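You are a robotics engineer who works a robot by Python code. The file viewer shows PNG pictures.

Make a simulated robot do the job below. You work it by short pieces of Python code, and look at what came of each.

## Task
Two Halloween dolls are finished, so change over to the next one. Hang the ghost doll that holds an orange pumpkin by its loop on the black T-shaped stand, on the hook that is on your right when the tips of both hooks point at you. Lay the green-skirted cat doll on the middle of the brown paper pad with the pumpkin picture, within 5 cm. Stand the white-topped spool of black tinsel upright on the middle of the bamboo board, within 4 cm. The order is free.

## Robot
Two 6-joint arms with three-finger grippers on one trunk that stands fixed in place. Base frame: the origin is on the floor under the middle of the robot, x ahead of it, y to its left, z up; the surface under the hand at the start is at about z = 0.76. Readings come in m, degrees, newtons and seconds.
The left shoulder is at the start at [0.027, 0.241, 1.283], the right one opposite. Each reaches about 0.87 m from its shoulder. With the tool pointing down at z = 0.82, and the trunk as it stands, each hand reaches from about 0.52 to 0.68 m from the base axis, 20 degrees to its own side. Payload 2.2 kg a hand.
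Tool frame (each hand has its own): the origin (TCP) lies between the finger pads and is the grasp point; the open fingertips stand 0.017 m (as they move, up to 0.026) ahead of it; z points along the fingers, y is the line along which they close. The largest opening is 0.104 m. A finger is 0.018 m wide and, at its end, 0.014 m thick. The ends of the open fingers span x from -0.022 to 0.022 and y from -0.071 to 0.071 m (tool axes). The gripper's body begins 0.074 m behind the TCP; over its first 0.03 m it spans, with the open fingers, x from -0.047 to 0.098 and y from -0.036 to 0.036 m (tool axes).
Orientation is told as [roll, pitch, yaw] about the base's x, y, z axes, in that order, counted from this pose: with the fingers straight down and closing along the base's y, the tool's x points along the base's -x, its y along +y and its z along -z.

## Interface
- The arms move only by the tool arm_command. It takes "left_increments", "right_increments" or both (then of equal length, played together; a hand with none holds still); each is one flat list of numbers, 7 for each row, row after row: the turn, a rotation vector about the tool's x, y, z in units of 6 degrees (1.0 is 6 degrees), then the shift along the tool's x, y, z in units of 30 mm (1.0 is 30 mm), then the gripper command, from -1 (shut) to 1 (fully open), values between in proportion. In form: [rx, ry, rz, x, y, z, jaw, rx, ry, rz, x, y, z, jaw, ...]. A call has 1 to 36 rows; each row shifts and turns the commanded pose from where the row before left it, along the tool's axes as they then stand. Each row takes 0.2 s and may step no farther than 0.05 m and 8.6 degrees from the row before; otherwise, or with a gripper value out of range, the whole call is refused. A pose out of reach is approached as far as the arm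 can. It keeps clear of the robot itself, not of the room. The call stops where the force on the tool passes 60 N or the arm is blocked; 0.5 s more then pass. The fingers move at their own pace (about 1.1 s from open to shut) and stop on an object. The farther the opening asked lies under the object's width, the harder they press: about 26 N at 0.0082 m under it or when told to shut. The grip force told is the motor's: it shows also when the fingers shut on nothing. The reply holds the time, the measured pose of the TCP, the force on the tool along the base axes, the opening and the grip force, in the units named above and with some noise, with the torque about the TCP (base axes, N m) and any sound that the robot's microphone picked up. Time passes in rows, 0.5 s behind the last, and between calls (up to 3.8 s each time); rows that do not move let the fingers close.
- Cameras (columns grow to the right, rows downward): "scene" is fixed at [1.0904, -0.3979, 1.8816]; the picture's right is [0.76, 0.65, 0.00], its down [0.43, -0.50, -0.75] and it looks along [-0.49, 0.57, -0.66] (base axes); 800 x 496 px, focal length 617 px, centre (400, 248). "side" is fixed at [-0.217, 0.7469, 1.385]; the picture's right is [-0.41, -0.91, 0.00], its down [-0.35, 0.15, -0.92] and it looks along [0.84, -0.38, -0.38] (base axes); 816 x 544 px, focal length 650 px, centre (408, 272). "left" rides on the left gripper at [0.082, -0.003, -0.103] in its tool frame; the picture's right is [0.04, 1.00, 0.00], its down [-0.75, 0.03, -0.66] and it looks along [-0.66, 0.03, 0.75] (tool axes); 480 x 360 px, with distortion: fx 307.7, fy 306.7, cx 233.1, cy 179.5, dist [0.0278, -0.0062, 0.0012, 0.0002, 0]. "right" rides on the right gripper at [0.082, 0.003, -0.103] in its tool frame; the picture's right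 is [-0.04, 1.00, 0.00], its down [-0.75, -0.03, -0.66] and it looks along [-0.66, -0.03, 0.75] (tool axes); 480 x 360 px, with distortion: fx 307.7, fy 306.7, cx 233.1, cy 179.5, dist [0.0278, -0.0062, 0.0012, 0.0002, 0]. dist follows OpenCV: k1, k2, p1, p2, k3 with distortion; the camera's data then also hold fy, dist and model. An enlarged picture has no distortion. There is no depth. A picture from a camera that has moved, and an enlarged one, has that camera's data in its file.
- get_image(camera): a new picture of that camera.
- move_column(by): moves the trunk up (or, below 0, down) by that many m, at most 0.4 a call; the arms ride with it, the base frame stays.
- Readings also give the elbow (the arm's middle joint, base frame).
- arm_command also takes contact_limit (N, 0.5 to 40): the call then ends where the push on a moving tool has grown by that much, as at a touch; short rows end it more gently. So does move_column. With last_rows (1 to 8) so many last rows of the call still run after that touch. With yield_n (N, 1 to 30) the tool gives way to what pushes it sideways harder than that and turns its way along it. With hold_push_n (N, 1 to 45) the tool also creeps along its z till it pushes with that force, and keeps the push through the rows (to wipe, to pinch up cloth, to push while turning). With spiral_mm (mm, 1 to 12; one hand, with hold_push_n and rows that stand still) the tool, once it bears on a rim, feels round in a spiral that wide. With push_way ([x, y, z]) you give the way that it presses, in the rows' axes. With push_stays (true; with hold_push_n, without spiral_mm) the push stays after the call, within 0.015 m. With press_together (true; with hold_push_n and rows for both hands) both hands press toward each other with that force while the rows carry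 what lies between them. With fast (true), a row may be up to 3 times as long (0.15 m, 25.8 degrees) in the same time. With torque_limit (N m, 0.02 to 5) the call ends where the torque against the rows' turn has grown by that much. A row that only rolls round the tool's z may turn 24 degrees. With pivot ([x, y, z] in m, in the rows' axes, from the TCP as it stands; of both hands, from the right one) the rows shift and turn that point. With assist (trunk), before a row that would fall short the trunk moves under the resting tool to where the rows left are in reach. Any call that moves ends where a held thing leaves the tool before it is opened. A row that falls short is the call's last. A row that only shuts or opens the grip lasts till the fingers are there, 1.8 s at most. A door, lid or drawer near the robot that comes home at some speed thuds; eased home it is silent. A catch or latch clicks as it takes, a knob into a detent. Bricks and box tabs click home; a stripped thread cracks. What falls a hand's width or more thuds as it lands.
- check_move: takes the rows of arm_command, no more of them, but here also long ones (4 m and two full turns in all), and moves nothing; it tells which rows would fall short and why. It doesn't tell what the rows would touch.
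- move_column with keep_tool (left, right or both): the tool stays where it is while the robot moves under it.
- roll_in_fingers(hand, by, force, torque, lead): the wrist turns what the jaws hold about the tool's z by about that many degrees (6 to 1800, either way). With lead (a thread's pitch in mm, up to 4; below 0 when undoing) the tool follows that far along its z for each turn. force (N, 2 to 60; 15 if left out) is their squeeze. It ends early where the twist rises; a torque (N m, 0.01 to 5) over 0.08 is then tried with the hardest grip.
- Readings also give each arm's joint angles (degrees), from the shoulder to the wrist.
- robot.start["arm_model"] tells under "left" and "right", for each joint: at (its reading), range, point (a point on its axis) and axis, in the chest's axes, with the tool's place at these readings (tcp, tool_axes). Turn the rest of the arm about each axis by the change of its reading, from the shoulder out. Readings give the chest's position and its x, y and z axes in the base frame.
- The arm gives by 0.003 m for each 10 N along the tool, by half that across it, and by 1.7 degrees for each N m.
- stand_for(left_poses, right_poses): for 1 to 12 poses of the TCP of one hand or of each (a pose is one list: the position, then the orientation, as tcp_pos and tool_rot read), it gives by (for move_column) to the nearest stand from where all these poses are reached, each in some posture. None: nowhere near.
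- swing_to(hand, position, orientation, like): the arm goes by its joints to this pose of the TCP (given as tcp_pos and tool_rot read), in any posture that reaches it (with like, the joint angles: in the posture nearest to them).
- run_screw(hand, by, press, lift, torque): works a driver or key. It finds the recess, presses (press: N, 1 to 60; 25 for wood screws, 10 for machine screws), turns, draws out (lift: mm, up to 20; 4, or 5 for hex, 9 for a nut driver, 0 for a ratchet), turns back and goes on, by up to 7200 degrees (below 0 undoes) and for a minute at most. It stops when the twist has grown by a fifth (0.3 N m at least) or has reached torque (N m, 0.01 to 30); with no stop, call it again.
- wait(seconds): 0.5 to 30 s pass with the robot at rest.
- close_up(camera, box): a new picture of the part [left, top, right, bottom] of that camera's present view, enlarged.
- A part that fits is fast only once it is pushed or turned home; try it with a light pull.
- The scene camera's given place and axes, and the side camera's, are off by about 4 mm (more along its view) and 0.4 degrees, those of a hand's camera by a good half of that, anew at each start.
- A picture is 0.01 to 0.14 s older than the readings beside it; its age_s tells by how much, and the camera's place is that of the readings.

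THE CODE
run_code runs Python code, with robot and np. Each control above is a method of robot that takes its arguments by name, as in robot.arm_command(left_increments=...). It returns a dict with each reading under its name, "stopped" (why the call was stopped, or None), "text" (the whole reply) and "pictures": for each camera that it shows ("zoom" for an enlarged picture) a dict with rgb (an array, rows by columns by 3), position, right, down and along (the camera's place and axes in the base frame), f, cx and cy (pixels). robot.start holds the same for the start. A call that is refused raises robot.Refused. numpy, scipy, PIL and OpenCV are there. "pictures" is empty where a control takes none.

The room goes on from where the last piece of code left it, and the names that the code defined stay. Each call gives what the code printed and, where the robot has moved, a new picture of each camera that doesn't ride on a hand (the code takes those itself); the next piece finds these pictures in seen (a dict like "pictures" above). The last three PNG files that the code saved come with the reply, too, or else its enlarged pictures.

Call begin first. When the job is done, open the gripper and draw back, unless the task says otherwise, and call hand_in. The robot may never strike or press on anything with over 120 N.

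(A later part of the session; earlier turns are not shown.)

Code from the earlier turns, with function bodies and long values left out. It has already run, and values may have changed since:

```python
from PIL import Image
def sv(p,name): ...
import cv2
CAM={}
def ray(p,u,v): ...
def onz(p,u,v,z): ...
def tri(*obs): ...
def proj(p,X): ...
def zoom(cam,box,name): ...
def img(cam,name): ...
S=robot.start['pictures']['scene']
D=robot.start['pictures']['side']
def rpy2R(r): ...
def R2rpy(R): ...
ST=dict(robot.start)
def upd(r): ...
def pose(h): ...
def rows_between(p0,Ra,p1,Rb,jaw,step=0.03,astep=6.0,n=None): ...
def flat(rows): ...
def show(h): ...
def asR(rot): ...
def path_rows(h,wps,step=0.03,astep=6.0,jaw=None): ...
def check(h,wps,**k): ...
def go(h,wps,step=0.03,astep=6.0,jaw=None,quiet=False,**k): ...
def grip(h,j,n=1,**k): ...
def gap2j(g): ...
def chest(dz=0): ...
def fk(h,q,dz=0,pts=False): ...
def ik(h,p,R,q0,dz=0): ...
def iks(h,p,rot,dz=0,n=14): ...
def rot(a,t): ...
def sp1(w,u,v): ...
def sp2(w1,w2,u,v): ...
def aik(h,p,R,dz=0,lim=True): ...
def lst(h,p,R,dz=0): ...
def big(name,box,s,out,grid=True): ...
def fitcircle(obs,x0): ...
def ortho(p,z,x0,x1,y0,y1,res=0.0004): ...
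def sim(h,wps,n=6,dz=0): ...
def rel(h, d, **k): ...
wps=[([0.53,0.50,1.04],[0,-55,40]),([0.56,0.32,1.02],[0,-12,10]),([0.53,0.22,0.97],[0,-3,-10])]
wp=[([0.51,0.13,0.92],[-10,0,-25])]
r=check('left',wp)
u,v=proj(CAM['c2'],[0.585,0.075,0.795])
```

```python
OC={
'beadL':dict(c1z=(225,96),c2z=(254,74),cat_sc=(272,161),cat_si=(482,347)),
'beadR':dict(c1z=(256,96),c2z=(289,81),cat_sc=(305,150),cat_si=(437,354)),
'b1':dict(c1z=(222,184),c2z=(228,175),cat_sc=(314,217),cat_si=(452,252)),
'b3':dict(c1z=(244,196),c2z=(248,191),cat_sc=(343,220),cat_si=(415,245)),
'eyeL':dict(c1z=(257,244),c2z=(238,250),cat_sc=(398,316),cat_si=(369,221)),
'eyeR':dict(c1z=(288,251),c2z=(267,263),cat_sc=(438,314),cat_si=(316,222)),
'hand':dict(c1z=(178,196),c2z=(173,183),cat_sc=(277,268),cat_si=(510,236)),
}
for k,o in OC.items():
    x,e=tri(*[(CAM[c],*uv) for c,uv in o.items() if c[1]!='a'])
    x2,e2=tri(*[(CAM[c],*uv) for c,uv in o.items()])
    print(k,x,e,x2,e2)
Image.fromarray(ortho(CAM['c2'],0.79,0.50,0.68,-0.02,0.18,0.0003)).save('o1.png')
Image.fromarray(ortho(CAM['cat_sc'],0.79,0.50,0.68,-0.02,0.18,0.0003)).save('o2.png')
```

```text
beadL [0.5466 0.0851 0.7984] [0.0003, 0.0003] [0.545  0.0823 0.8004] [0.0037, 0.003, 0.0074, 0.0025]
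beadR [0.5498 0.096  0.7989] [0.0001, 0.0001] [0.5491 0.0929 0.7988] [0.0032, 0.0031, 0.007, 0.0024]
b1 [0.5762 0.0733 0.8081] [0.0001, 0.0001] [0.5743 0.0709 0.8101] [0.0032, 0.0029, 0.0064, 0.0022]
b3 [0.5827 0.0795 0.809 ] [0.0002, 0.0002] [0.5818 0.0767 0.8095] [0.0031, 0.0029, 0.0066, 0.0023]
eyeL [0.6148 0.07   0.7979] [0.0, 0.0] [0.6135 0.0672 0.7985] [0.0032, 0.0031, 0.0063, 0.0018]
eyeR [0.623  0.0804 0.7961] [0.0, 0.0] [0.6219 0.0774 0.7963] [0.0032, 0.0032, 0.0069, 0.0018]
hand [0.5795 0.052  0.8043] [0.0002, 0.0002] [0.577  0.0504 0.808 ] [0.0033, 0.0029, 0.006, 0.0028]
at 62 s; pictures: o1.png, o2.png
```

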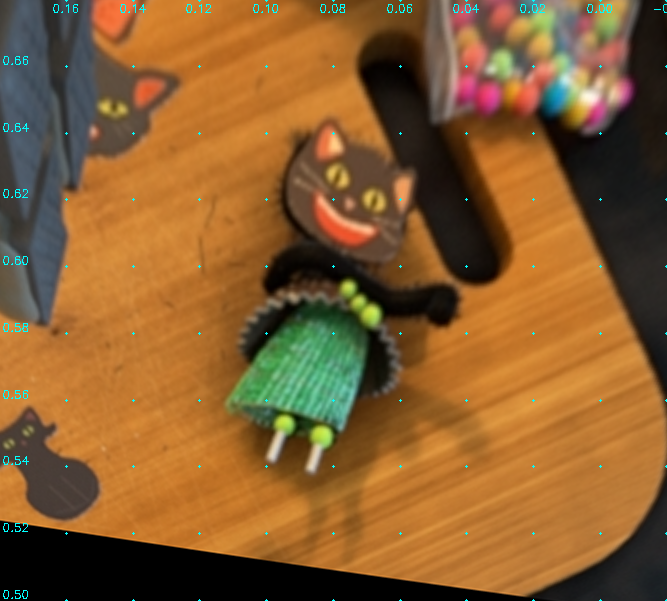

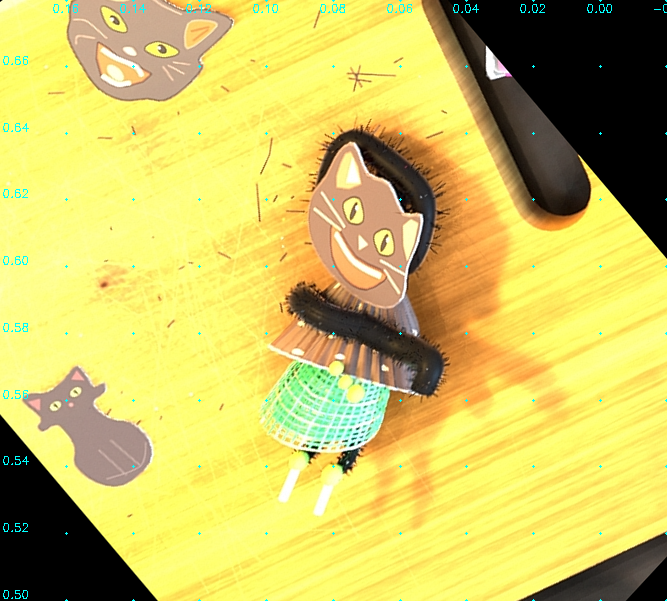

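```python
print('sticker',tri((CAM['c0'],194,51),(CAM['c2'],407,51)))
Cp=np.array([0.5665,0.0855,0.802])
for roll in(0,-3,-5,-7):
    CR=rpy2R([roll,0,-13])
    wp=[(Cp-CR[:,2]*0.05,CR),(Cp,CR)]
    print(roll);sim('left',wp,n=1);check('left',wp)
```

```text
sticker (array([0.5525, 0.1788, 0.7777]), [0.0019, 0.0019])
0
[0.566 0.086 0.852] [ 41 -15   0  44 -12 -85  -2] 7 elb [0.26 0.15 1.12] wr [0.57 0.09 1.06] cam [0.49 0.1  0.96]
[0.566 0.086 0.802] [ 48 -14   0  23 -10 -71   1] 9 elb [0.29 0.16 1.15] wr [0.57 0.09 1.01] cam [0.49 0.1  0.9 ]
left hand would fall short: row 2 (row 2: the arm would meet the robot's body; short by 0.02 m and 4.0 degrees; another posture of the arm reaches the last pose; with assist the robot looks for a place from which the rows are in reach)
-3
[0.567 0.088 0.852] [ 41 -14   0  44  -7 -86  -3] 9 elb [0.26 0.16 1.12] wr [0.57 0.1  1.06] cam [0.49 0.11 0.95]
[0.566 0.086 0.802] [ 47 -13   0  23  -6 -71  -2] 10 elb [0.29 0.16 1.15] wr [0.57 0.1  1.01] cam [0.49 0.11 0.9 ]
every row is in reach
-5
[0.567 0.09  0.852] [ 41 -13   0  44  -5 -86  -4] 10 elb [0.26 0.16 1.12] wr [0.57 0.11 1.06] cam [0.49 0.12 0.95]
[0.566 0.086 0.802] [ 48 -12   0  23  -3 -71  -3] 10 elb [0.29 0.17 1.15] wr [0.57 0.1  1.01] cam [0.49 0.11 0.9 ]
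every row is in reach
-7
[0.568 0.091 0.852] [ 41 -12   0  44  -2 -86  -5] 10 elb [0.26 0.17 1.12] wr [0.57 0.12 1.06] cam [0.49 0.12 0.95]
[0.566 0.086 0.802] [ 48 -12   0  22  -1 -71  -4] 11 elb [0.29 0.17 1.15] wr [0.57 0.11 1.01] cam [0.49 0.12 0.9 ]
every row is in reach
at 62 s; pictures: scene, side
```

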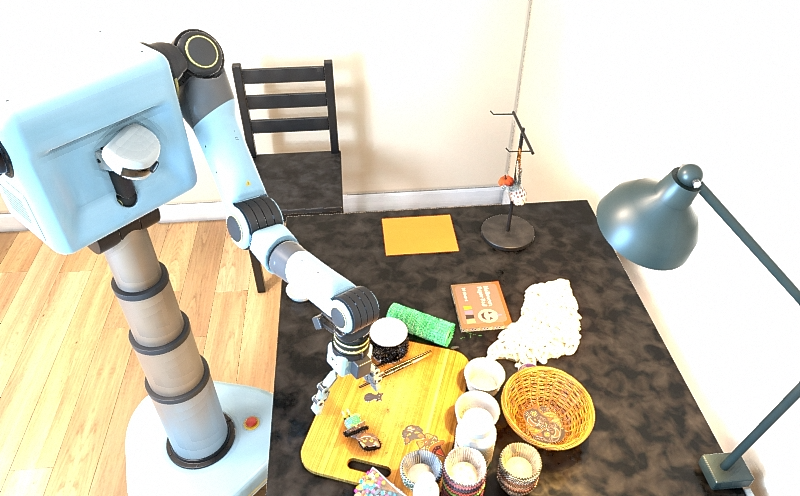

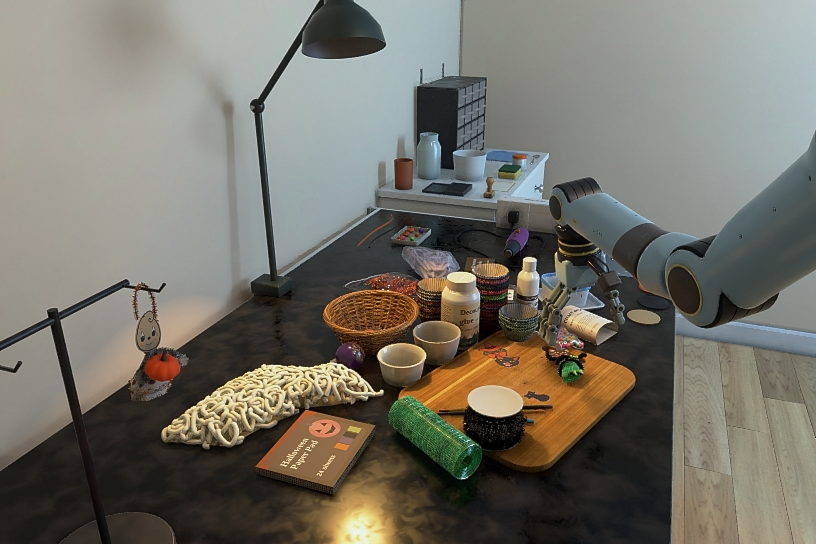

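```python
def orth(p,z,x0,x1,y0,y1,res=0.0005):
    xs=np.arange(x1,x0,-res);ys=np.arange(y1,y0,-res)
    Y,X=np.meshgrid(ys,xs);P=np.stack([X,Y,np.full_like(X,z)],-1)-np.array(p['position'])
    a=P@np.array(p['right']);b=P@np.array(p['down']);c=P@np.array(p['along']);a=a/c;b=b/c
    if p.get('dist') is not None and np.any(p['dist']):
        k1,k2,p1,p2,_=p['dist'];r2=a*a+b*b;f=1+k1*r2+k2*r2*r2
        a,b=a*f+2*p1*a*b+p2*(r2+2*a*a),b*f+p1*(r2+2*b*b)+2*p2*a*b
    return cv2.remap(p['rgb'],(p['cx']+p['f']*a).astype('f4'),(p['cy']+p.get('fy',p['f'])*b).astype('f4'),cv2.INTER_LINEAR).astype(float).mean(2)
def bestz(n1,n2,box,zs):
    sc=[np.corrcoef(orth(CAM[n1],z,*box).ravel(),orth(CAM[n2],z,*box).ravel())[0,1] for z in zs];i=int(np.argmax(sc));return round(zs[i],4),round(sc[i],3)
zs=np.arange(0.75,0.79,0.0005)
for a,b in(('c0','c1'),('c0','c2'),('c1','c2'),('l0','c2')): print(a,b,bestz(a,b,(0.53,0.575,0.15,0.20),zs))
for a,b in(('l1','l3'),('l1','l2'),('l3','l4')): print('pad',a,b,bestz(a,b,(0.56,0.62,0.48,0.55),zs))
CR=rpy2R([-5,0,-13])
go('left',[(Cp-CR[:,2]*0.045,CR)],step=0.01,astep=2,jaw=gap2j(0.075))
img('left','c3')
zoom('side',[510,300,630,400],'z1')
zoom('scene',[305,375,415,470],'z2')
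```

```text
c0 c1 (np.float64(0.7845), np.float64(0.996))
c0 c2 (np.float64(0.7755), np.float64(0.94))
c1 c2 (np.float64(0.771), np.float64(0.995))
l0 c2 (np.float64(0.775), np.float64(0.907))
pad l1 l3 (np.float64(0.77), np.float64(0.955))
pad l1 l2 (np.float64(0.7665), np.float64(0.803))
pad l3 l4 (np.float64(0.7745), np.float64(0.809))
left pos [0.5652, 0.0918, 0.8469] rot [-5.2, -0.5, -13.3] F [-0.7, 0.3, -0.7] M [-0.02, -0.02, -0.01] gap 0.0747 gf 0.0 q [40.3, -12.9, 0.0, 44.9, -4.6, -85.1, -4.6] elb [0.26, 0.1674, 1.1147] stop None
at 64 s; pictures: scene, side, c3.png, z1.png, z2.png
```

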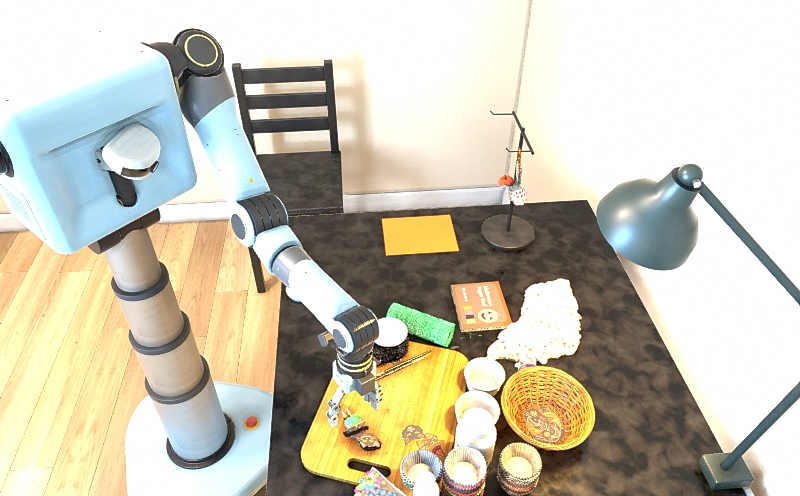

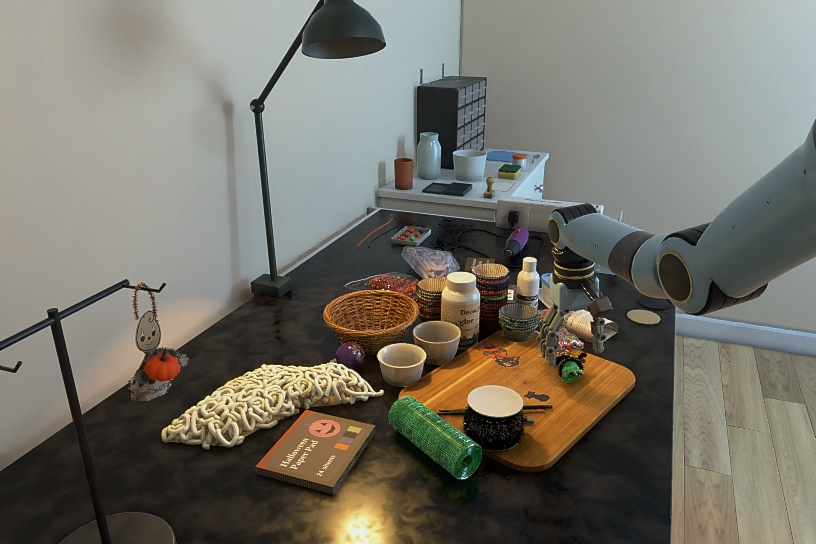

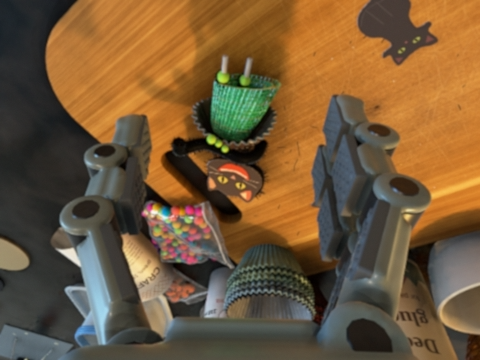

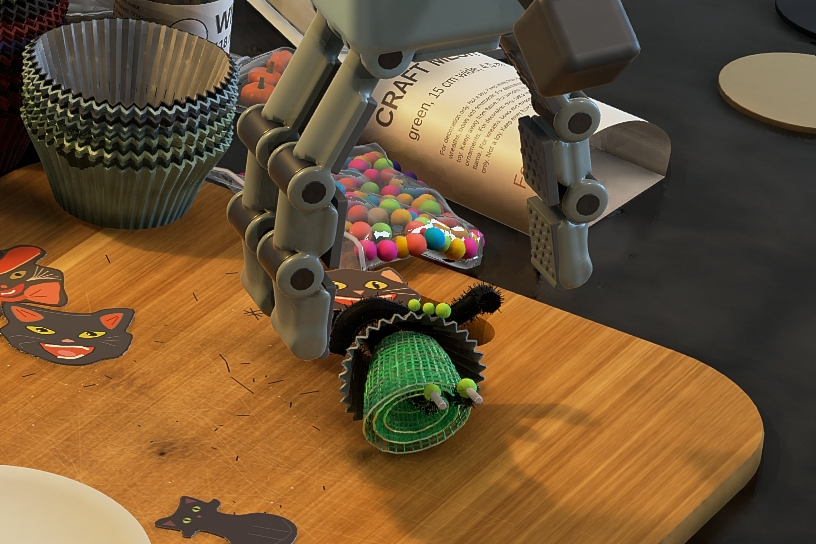

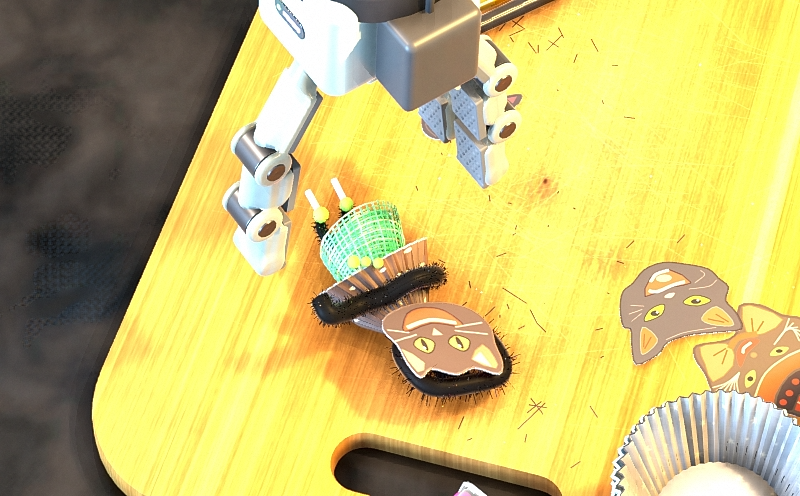

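```python
go('left',[(Cp+[0,0,0.001],CR)],step=0.005,contact_limit=3)
img('left','c4')
zoom('side',[530,330,620,400],'z1')
zoom('scene',[315,385,405,465],'z2')
```

```text
left pos [0.5687, 0.0833, 0.8013] rot [-5.2, -0.1, -12.5] F [0.6, 0.0, 0.1] M [-0.02, 0.02, 0.01] gap 0.0747 gf 0.0 q [48.6, -12.3, 0.0, 21.1, -3.4, -70.0, -2.2] elb [0.2927, 0.1673, 1.1509] stop None
at 66 s; pictures: scene, side, c4.png, z1.png, z2.png
```

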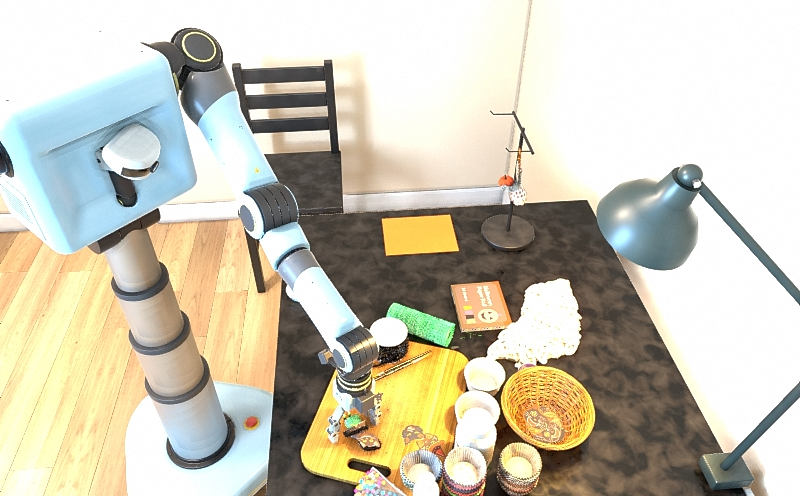

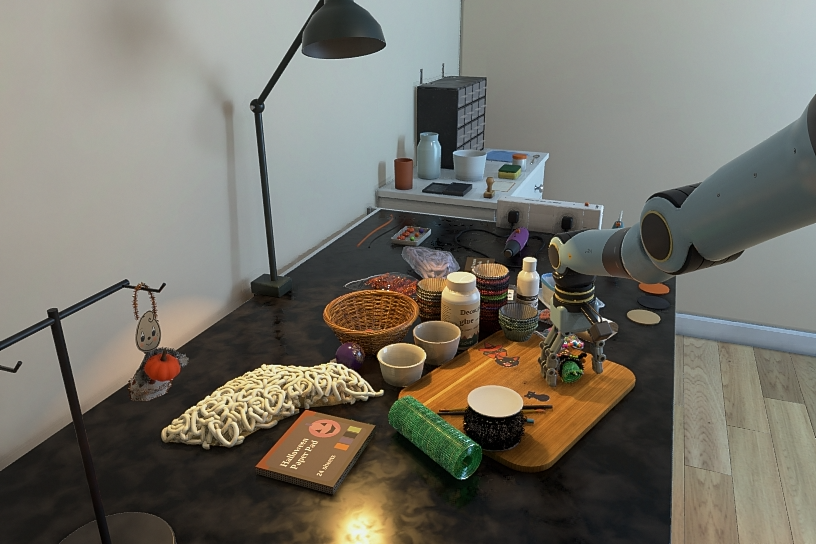

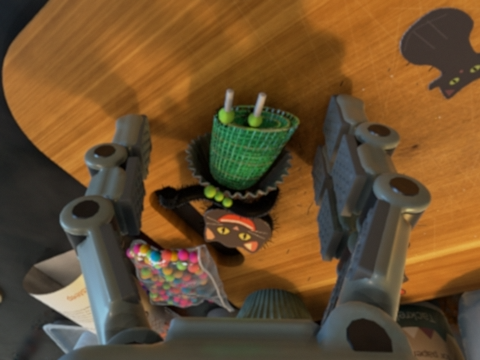

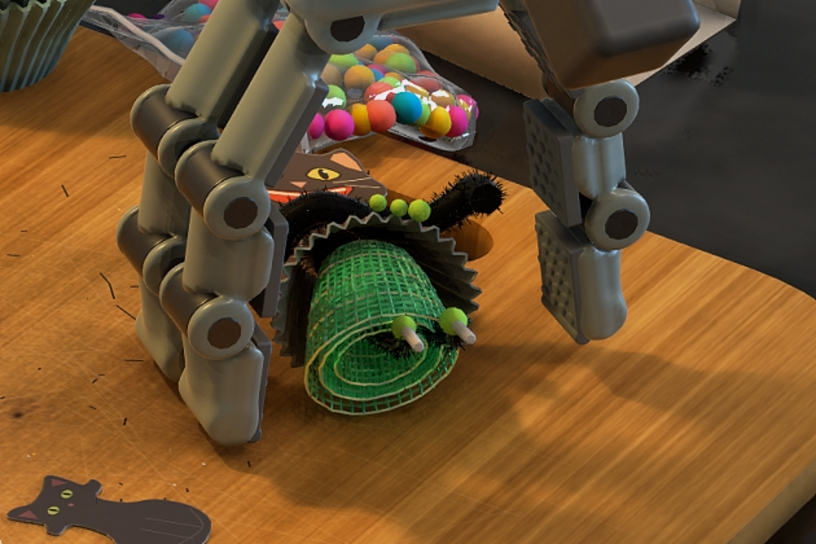

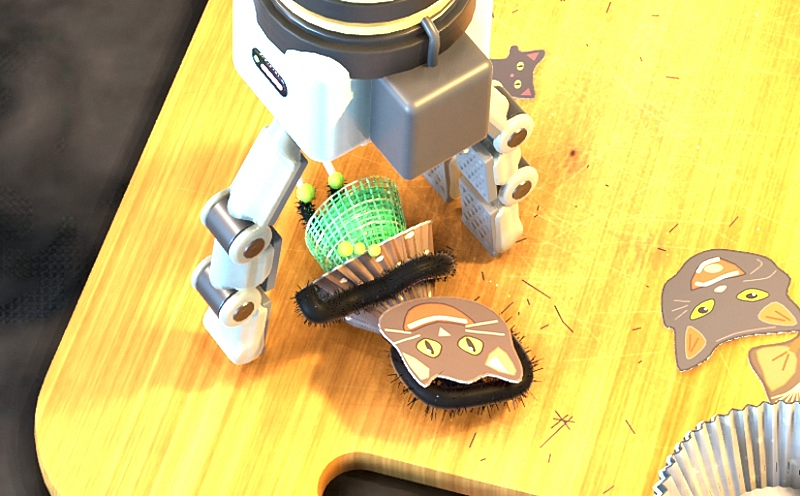

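```python
rel('left',[-0.002,0.002,0.0],step=0.002)
for g in(0.060,0.053,0.049,0.045,0.041,0.037,0.033):
    grip('left',gap2j(g),2)
    if ST['left_finger_force']>6: break
img('left','c5')
zoom('side',[530,330,620,400],'z1')
zoom('scene',[315,385,405,465],'z2')
```

```text
left pos [0.5665, 0.0856, 0.8021] rot [-5.0, 0.0, -12.8] F [-0.1, 0.0, 0.6] M [0.01, 0.04, 0.05] gap 0.0747 gf 0.1 q [46.9, -12.2, 0.0, 24.4, -3.5, -71.7, -2.8] elb [0.2863, 0.1675, 1.1431] stop None
left pos [0.5666, 0.0856, 0.802] rot [-5.0, 0.0, -12.8] F [0.7, 0.2, -0.3] M [-0.02, -0.02, 0.02] gap 0.0599 gf 0.0 q [47.2, -12.2, 0.0, 23.9, -3.5, -71.5, -2.7] elb [0.2858, 0.1669, 1.1431] stop None
left pos [0.5657, 0.0862, 0.803] rot [-5.0, 0.0, -12.8] F [-0.1, -0.3, -0.2] M [0.04, 0.01, -0.01] gap 0.0527 gf 0.0 q [46.6, -12.3, 0.0, 24.9, -3.6, -72.0, -2.7] elb [0.2849, 0.1658, 1.1426] stop None
left pos [0.5666, 0.0855, 0.8027] rot [-4.9, 0.1, -12.8] F [0.5, -0.5, -0.4] M [0.02, 0.0, 0.01] gap 0.0489 gf 0.1 q [46.8, -12.3, 0.0, 24.8, -3.6, -72.0, -2.7] elb [0.2858, 0.1639, 1.1425] stop None
left pos [0.5665, 0.0857, 0.8026] rot [-5.0, 0.1, -12.8] F [-0.5, -0.2, 0.2] M [0.02, 0.0, 0.02] gap 0.0469 gf 4.2 q [46.9, -12.3, 0.0, 24.4, -3.6, -71.8, -2.7] elb [0.2864, 0.167, 1.1426] stop None
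left pos [0.5669, 0.0856, 0.8026] rot [-5.0, 0.1, -12.8] F [-1.4, -0.1, 1.8] M [-0.03, 0.01, -0.03] gap 0.0469 gf 16.4 q [47.1, -12.2, 0.0, 24.1, -3.5, -71.7, -2.7] elb [0.2853, 0.1693, 1.1445] stop None
at 71 s; pictures: scene, side, c5.png, z1.png, z2.png
```

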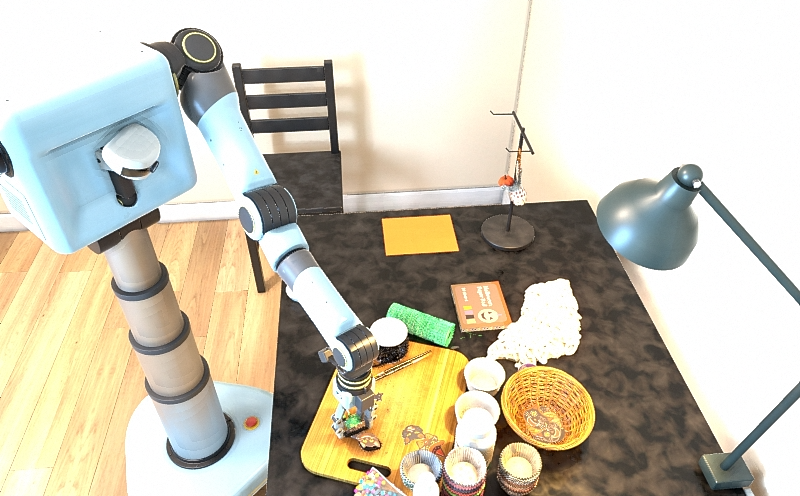

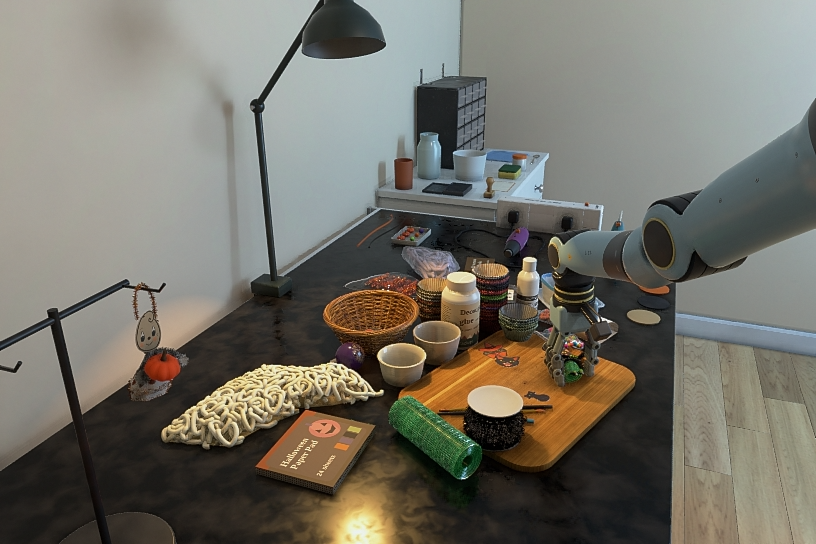

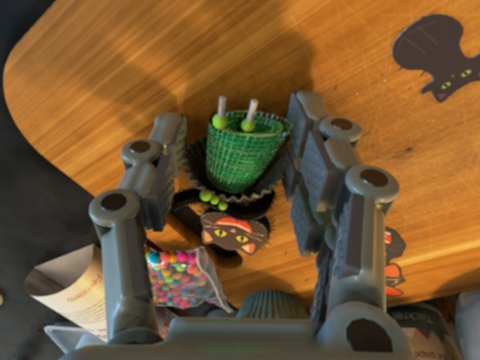

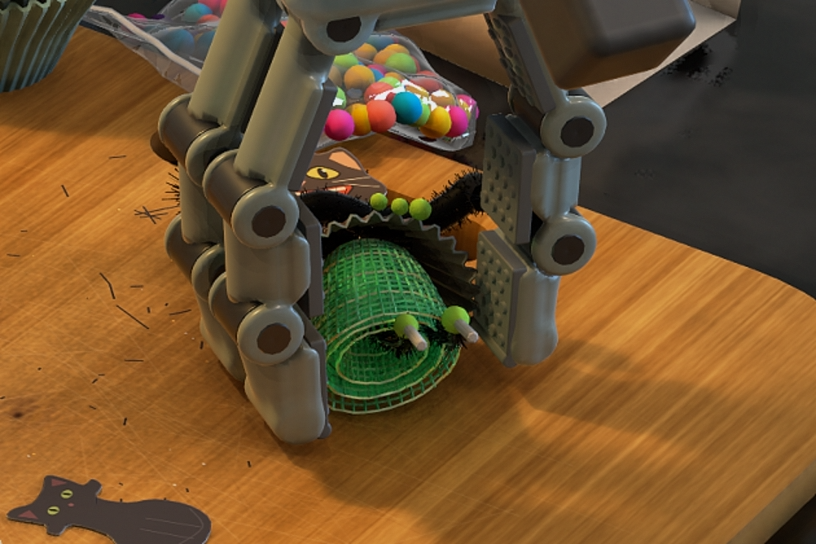

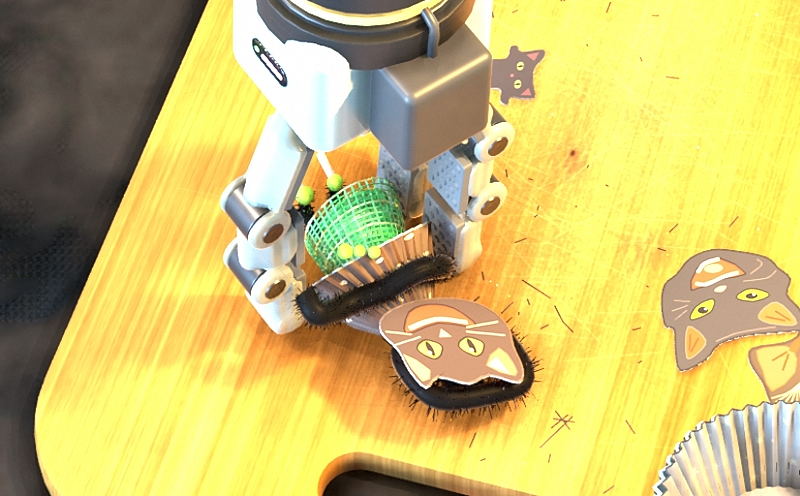

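```python
Cgrasp=pose('left')
rel('left',[0,0.006,0.04],step=0.005)
img('left','c6')
zoom('side',[520,310,640,400],'z1')
pc=[onz(CAM['l0'],*uv,0.772) for uv in[(245,111),(308,55),(347,106),(283,150)]];print(np.array(pc),np.mean(pc,0))
pc=[onz(D,*uv,0.772) for uv in[(256,466),(305,410),(376,426),(334,487)]];print(np.array(pc),np.mean(pc,0))
pc=[onz(S,*uv,0.772) for uv in[(451,285),(499,281),(511,322),(461,330)]];print(np.array(pc),np.mean(pc,0))
wps=[([0.565,0.14,0.93],[-5,0,-10]),([0.575,0.32,0.97],[-5,0,15]),([0.555,0.51,0.98],[-5,0,35])]
sim('left',wps,n=2);check('left',wps)
for dz in(-0.1,-0.13,-0.16): print(dz,lst('left',[0.55,0.53,0.802],[-5,0,35],dz),lst('left',[0.55,0.53,0.90],[-5,0,35],dz))
```

```text
left pos [0.5667, 0.092, 0.8435] rot [-5.0, 0.1, -12.8] F [-0.8, -0.8, -0.3] M [-0.02, -0.01, 0.01] gap 0.0469 gf 17.0 q [41.0, -12.6, 0.0, 42.9, -4.6, -84.5, -4.0] elb [0.2621, 0.1657, 1.1148] stop None
[[0.5748 0.4499 0.772 ]
 [0.4657 0.549  0.772 ]
 [0.5566 0.6416 0.772 ]
 [0.6631 0.5363 0.772 ]] [0.565  0.5442 0.772 ]
[[0.5631 0.6391 0.772 ]
 [0.6701 0.5369 0.772 ]
 [0.5824 0.4467 0.772 ]
 [0.4756 0.5504 0.772 ]] [0.5728 0.5433 0.772 ]
[[0.4656 0.5421 0.772 ]
 [0.551  0.6336 0.772 ]
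 [0.6509 0.5339 0.772 ]
 [0.5742 0.4359 0.772 ]] [0.5604 0.5364 0.772 ]
[0.566 0.116 0.887] [ 39 -11   0  55  -4 -94  -5] 11 elb [0.25 0.17 1.11] wr [0.57 0.13 1.1 ] cam [0.49 0.14 0.99]
[0.565 0.14  0.93 ] [  38   -9    0   65   -2 -103   -5] 12 elb [0.25 0.18 1.1 ] wr [0.57 0.16 1.14] cam [0.49 0.16 1.03]
[0.57 0.23 0.95] [  38    1    0   69    6 -106    4] 8 elb [0.26 0.25 1.1 ] wr [0.57 0.25 1.16] cam [0.49 0.24 1.05]
[0.575 0.32  0.97 ] [  40   11    0   68   14 -107   12] 8 elb [0.26 0.31 1.11] wr [0.57 0.34 1.18] cam [0.49 0.31 1.07]
[0.565 0.415 0.975] [  41   22    0   64   22 -104   17] 10 elb [0.25 0.37 1.13] wr [0.56 0.43 1.19] cam [0.49 0.39 1.08]
[0.555 0.51  0.98 ] [ 44  31   0  54  27 -99  18] 15 elb [0.25 0.42 1.16] wr [0.54 0.53 1.19] cam [0.48 0.47 1.08]
every row is in reach
-0.1 [([46, 30, 0, 37, 25, -85, 11], 29), ([46, 30, 0, 37, -155, 85, -169], 3)] [([45, 33, 0, 54, 28, -101, 17], 13), ([45, 33, 0, 54, -152, 101, -163], 8)]
-0.13 [([45, 31, 0, 44, 27, -91, 13], 24), ([45, 31, 0, 44, -153, 91, -167], 5)] [([47, 34, 0, 57, 29, -105, 18], 9), ([47, 34, 0, 57, -151, 105, -162], 9)]
-0.16 [([44, 32, 0, 49, 28, -96, 15], 19), ([44, 32, 0, 49, -152, 96, -165], 6)] [([-65, 145, 0, 59, -11, 52, -171], 0), ([49, 35, 0, 59, 29, -109, 18], 6), ([49, 35, 0, 59, -151, 109, -162], 6)]
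at 73 s; pictures: scene, side, c6.png, z1.png
```

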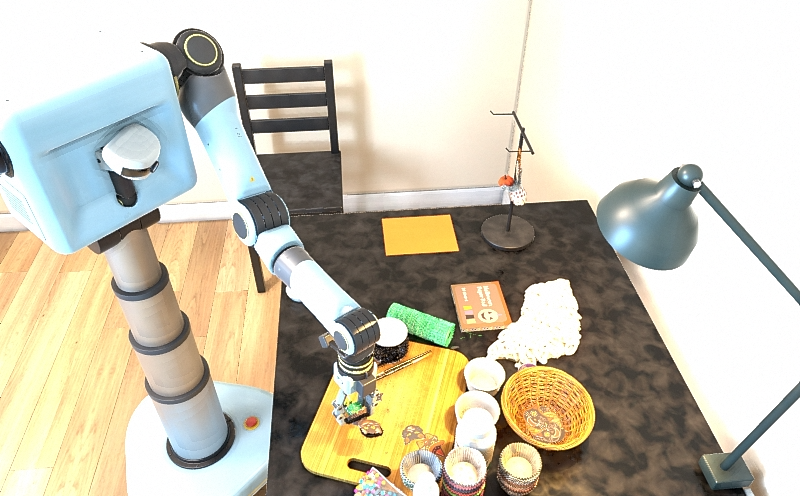

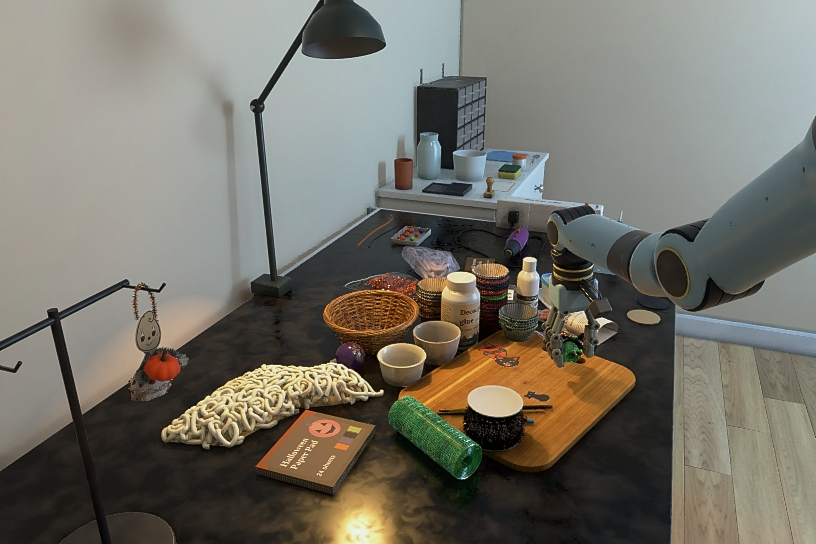

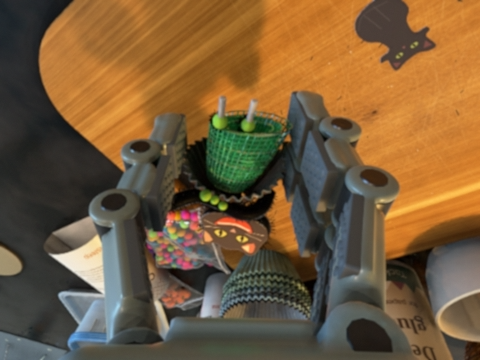

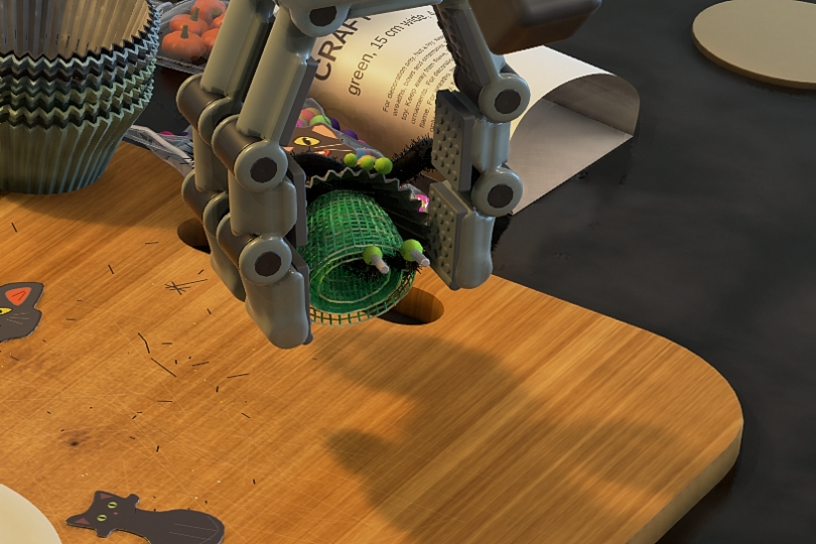

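```python
wps=[([0.565,0.14,0.93],[-5,0,-10]),([0.575,0.32,0.97],[-5,0,15]),([0.551,0.533,0.98],[-5,0,35])]
go('left',wps,step=0.018,astep=3)
r=upd(robot.move_column(by=-0.115));show('left');print(ST['chest position'],r['stopped'])
img('left','c7')
zoom('side',[240,340,420,500],'z1')
```

```text
left pos [0.5499, 0.5346, 0.9784] rot [-5.3, -0.1, 35.0] F [1.3, 0.0, 0.4] M [0.01, 0.03, 0.04] gap 0.0469 gf 16.2 q [44.7, 33.0, 0.0, 51.0, 28.4, -97.7, 15.4] elb [0.248, 0.426, 1.1677] stop None
left pos [0.5507, 0.5345, 0.8636] rot [-5.3, -0.2, 34.9] F [0.0, -0.1, -0.5] M [0.01, 0.04, 0.01] gap 0.0469 gf 16.2 q [44.3, 33.8, 0.0, 54.1, 29.9, -98.7, 16.4] elb [0.2438, 0.4299, 1.0492] stop None
[0.0118, -0.0002, 1.2395] None
at 81 s; pictures: scene, side, c7.png, z1.png
```

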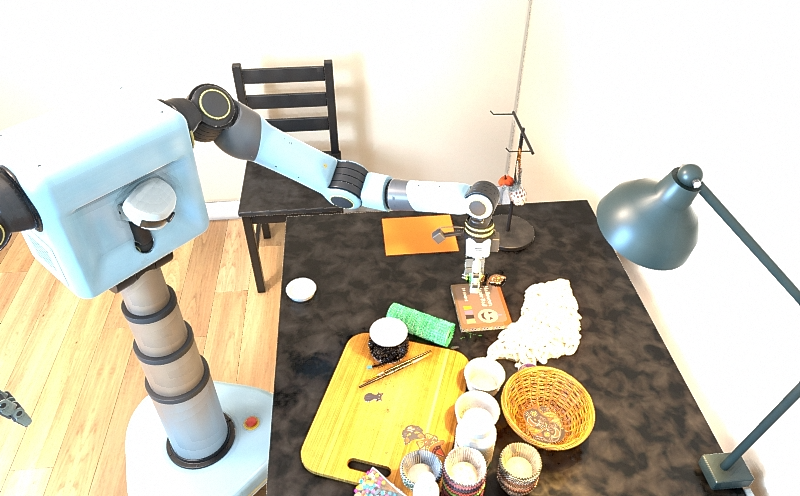

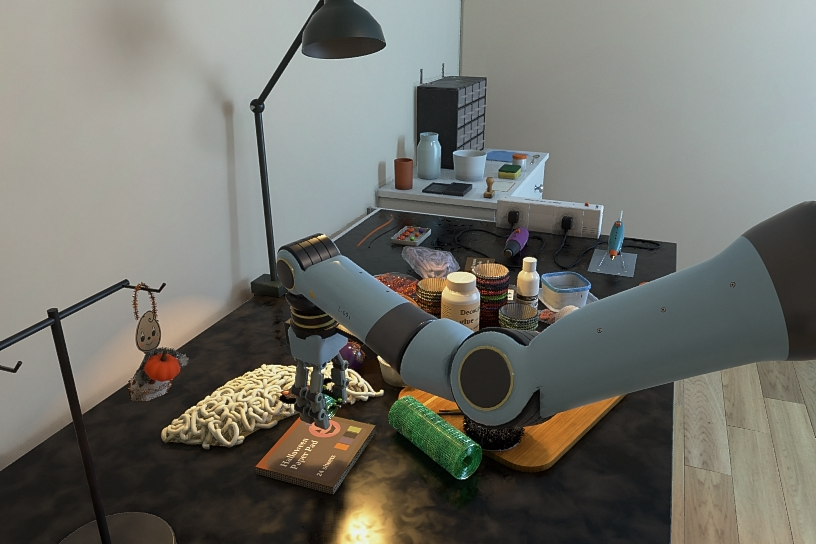

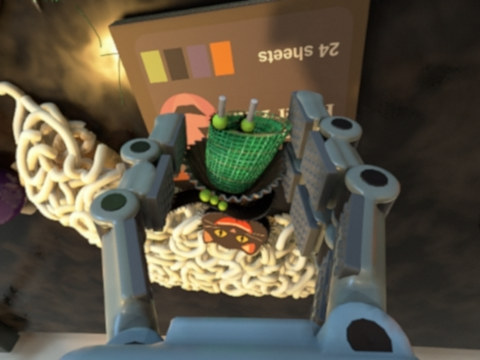

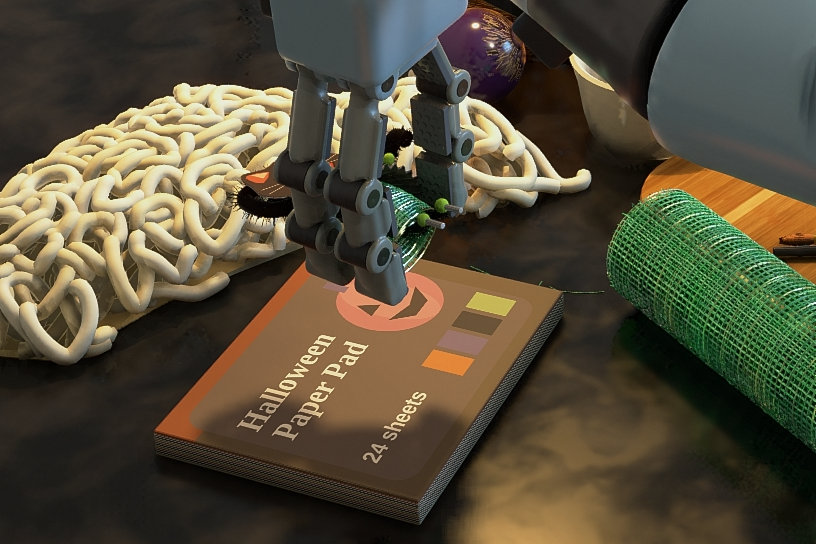

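```python
rel('left',[0,0,-0.045],step=0.006,contact_limit=3)
if not ST['stopped']: rel('left',[0,0,-0.024],step=0.0015,contact_limit=2)
img('left','c8')
zoom('side',[250,380,400,500],'z1')
```

```text
left pos [0.551, 0.5327, 0.8178] rot [-5.3, -0.1, 34.9] F [0.4, -0.3, -0.1] M [-0.01, 0.03, -0.02] gap 0.0469 gf 16.2 q [44.0, 32.0, 0.0, 47.1, 28.4, -91.7, 13.9] elb [0.2474, 0.4219, 1.0418] stop None
left pos [0.5507, 0.5335, 0.8045] rot [-5.3, -0.2, 34.9] F [0.5, 0.4, 1.7] M [0.03, -0.02, 0.0] gap 0.0469 gf 16.8 q [44.2, 31.4, 0.0, 44.2, 27.8, -89.1, 13.0] elb [0.2471, 0.4208, 1.0397] stop stopped in row 12 (left hand): the force on the tool changed by as much as was asked; the commanded pose now lies on the row's line, as far along as the tool got
at 86 s; pictures: scene, side, c8.png, z1.png
```

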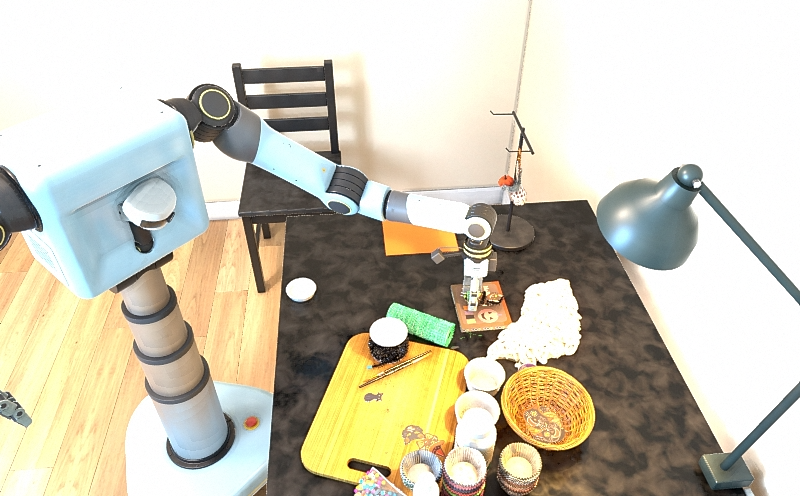

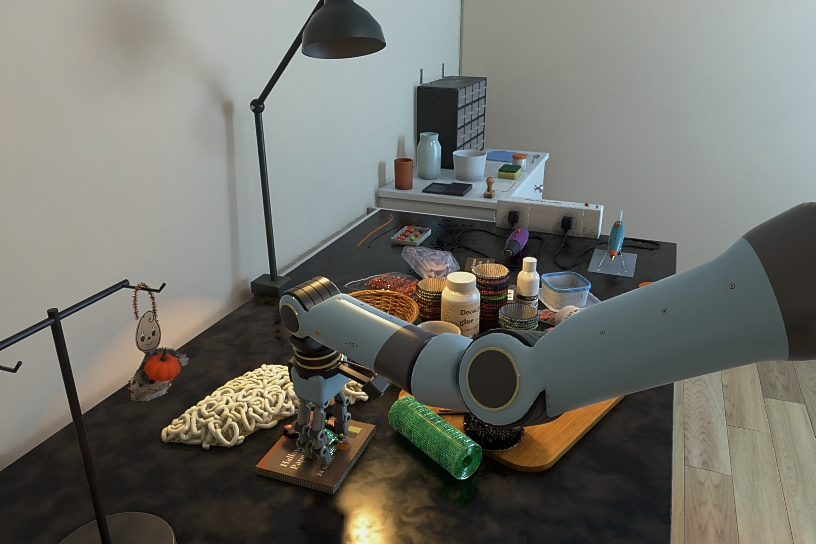

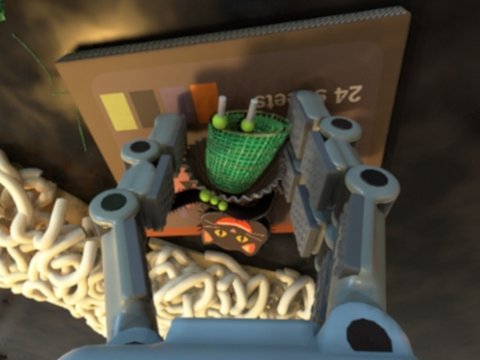

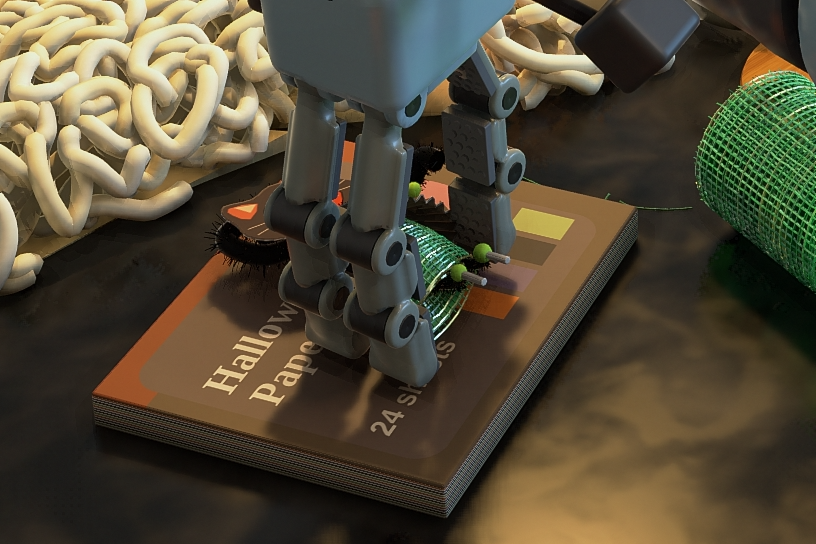

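```python
grip('left',gap2j(0.048),2)
grip('left',gap2j(0.056),2)
grip('left',gap2j(0.078),3)
img('left','c9')
p,R=pose('left')
rel('left',-R[:,2]*0.09,step=0.008)
img('left','c10')
zoom('side',[240,380,400,500],'z1')
sv(CAM['c9'],'o1.png');sv(CAM['c10'],'o2.png');sv(CAM['z1'],'o3.png')
```

```text
left pos [0.5506, 0.5339, 0.8035] rot [-5.3, -0.2, 34.9] F [0.0, 0.7, 0.3] M [-0.01, -0.01, -0.01] gap 0.0477 gf 0.1 q [44.1, 31.4, 0.0, 44.5, 27.9, -89.3, 13.2] elb [0.2468, 0.4194, 1.0405] stop None
left pos [0.5487, 0.5331, 0.8027] rot [-5.3, -0.2, 34.9] F [0.0, -0.1, -0.4] M [-0.01, -0.01, 0.01] gap 0.0555 gf 0.0 q [44.1, 31.4, 0.0, 44.4, 27.9, -89.2, 13.0] elb [0.2466, 0.42, 1.039] stop None
left pos [0.5499, 0.5339, 0.805] rot [-5.3, -0.2, 34.9] F [0.8, -0.1, -0.6] M [0.03, -0.01, -0.04] gap 0.0777 gf 0.1 q [44.2, 31.4, 0.0, 44.3, 27.8, -89.3, 13.0] elb [0.2466, 0.4186, 1.0394] stop None
left pos [0.5455, 0.5387, 0.8931] rot [-5.3, -0.2, 34.9] F [0.3, 0.1, -0.1] M [-0.01, 0.0, 0.02] gap 0.0777 gf 0.0 q [44.6, 35.7, 0.0, 57.8, 31.5, -102.7, 17.4] elb [0.2395, 0.4393, 1.0535] stop None
at 92 s; pictures: scene, side, o1.png, o2.png, o3.png
```

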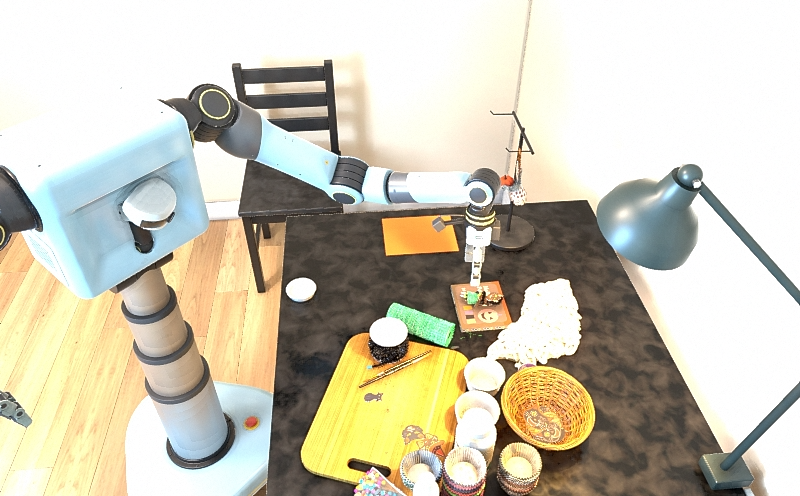

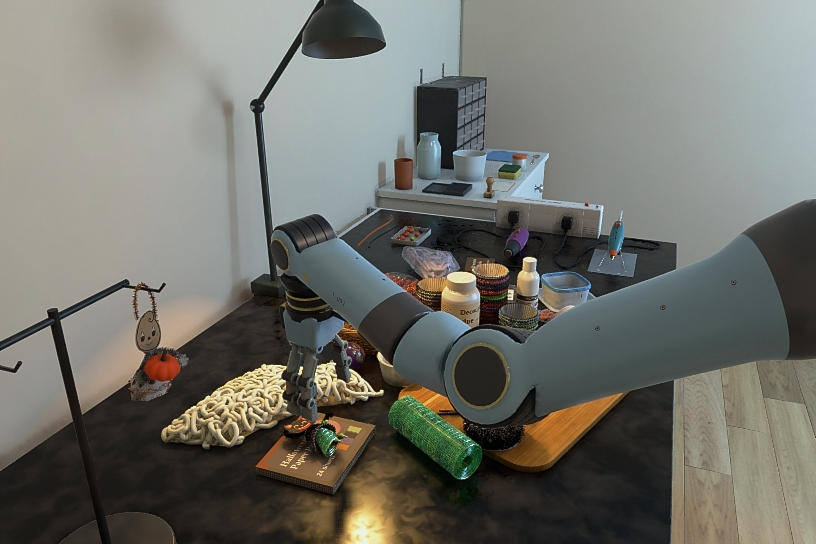

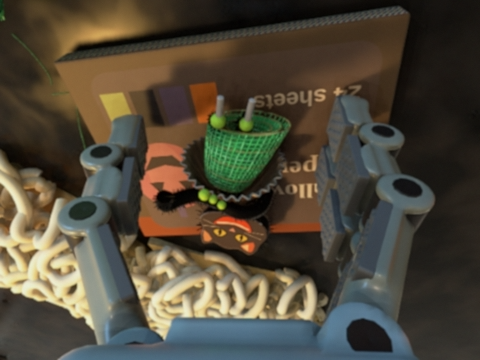

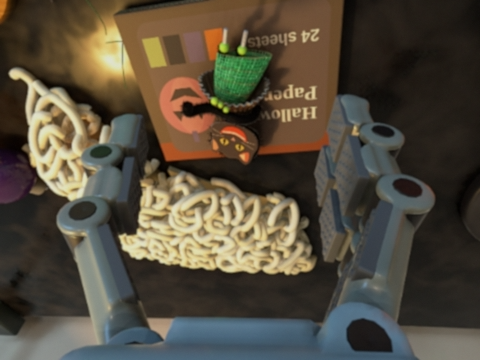

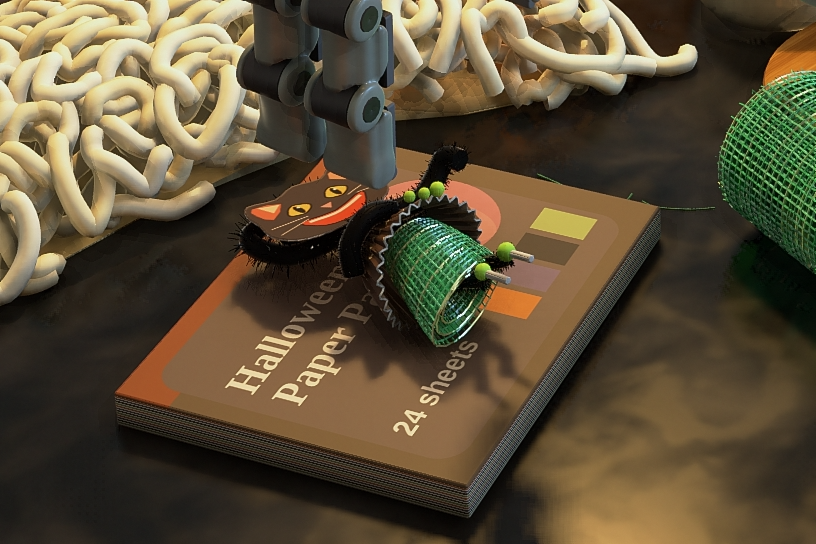

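```python
r=upd(robot.move_column(by=0.13));show('left');print(ST['chest position'],r['stopped'])
wps=[([0.50,0.40,0.97],[0,-5,15]),([0.44,0.29,0.93],[0,-5,0])]
sim('left',wps,n=2);r=check('left',wps)
if 'every row' in r['text']:
    go('left',wps,step=0.025,astep=4,jaw=1.0)
    img('left','s0')
```

```text
left pos [0.5454, 0.5392, 1.0215] rot [-5.1, -0.1, 34.9] F [0.4, 0.1, 0.2] M [-0.01, -0.01, 0.0] gap 0.0777 gf 0.0 q [45.1, 34.6, 0.0, 54.4, 29.6, -101.8, 16.2] elb [0.2406, 0.4343, 1.19] stop None
[0.0029, 0.0004, 1.3684] None
[0.523 0.47  0.996] [  33   31    0   74   29 -105   17] 10 elb [0.2  0.42 1.13] wr [0.51 0.47 1.21] cam [0.44 0.44 1.09]
[0.5  0.4  0.97] [  24   23    0   87   22 -106   13] 8 elb [0.18 0.38 1.09] wr [0.48 0.4  1.18] cam [0.41 0.38 1.07]
[0.47  0.345 0.95 ] [  18   17    0   96   17 -108    9] 7 elb [0.15 0.34 1.06] wr [0.45 0.34 1.16] cam [0.38 0.33 1.05]
[0.44 0.29 0.93] [  12    9    0  102   10 -108    2] 6 elb [0.12 0.3  1.04] wr [0.42 0.29 1.14] cam [0.35 0.29 1.03]
every row is in reach
left pos [0.4408, 0.2903, 0.9319] rot [0.2, -4.9, 0.2] F [-0.1, 0.0, -0.9] M [0.04, -0.02, 0.03] gap 0.1036 gf 0.2 q [12.3, 9.3, 0.0, 102.3, 9.5, -109.0, 2.2] elb [0.1195, 0.2953, 1.0399] stop None
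at 97 s; pictures: scene, side, s0.png
```

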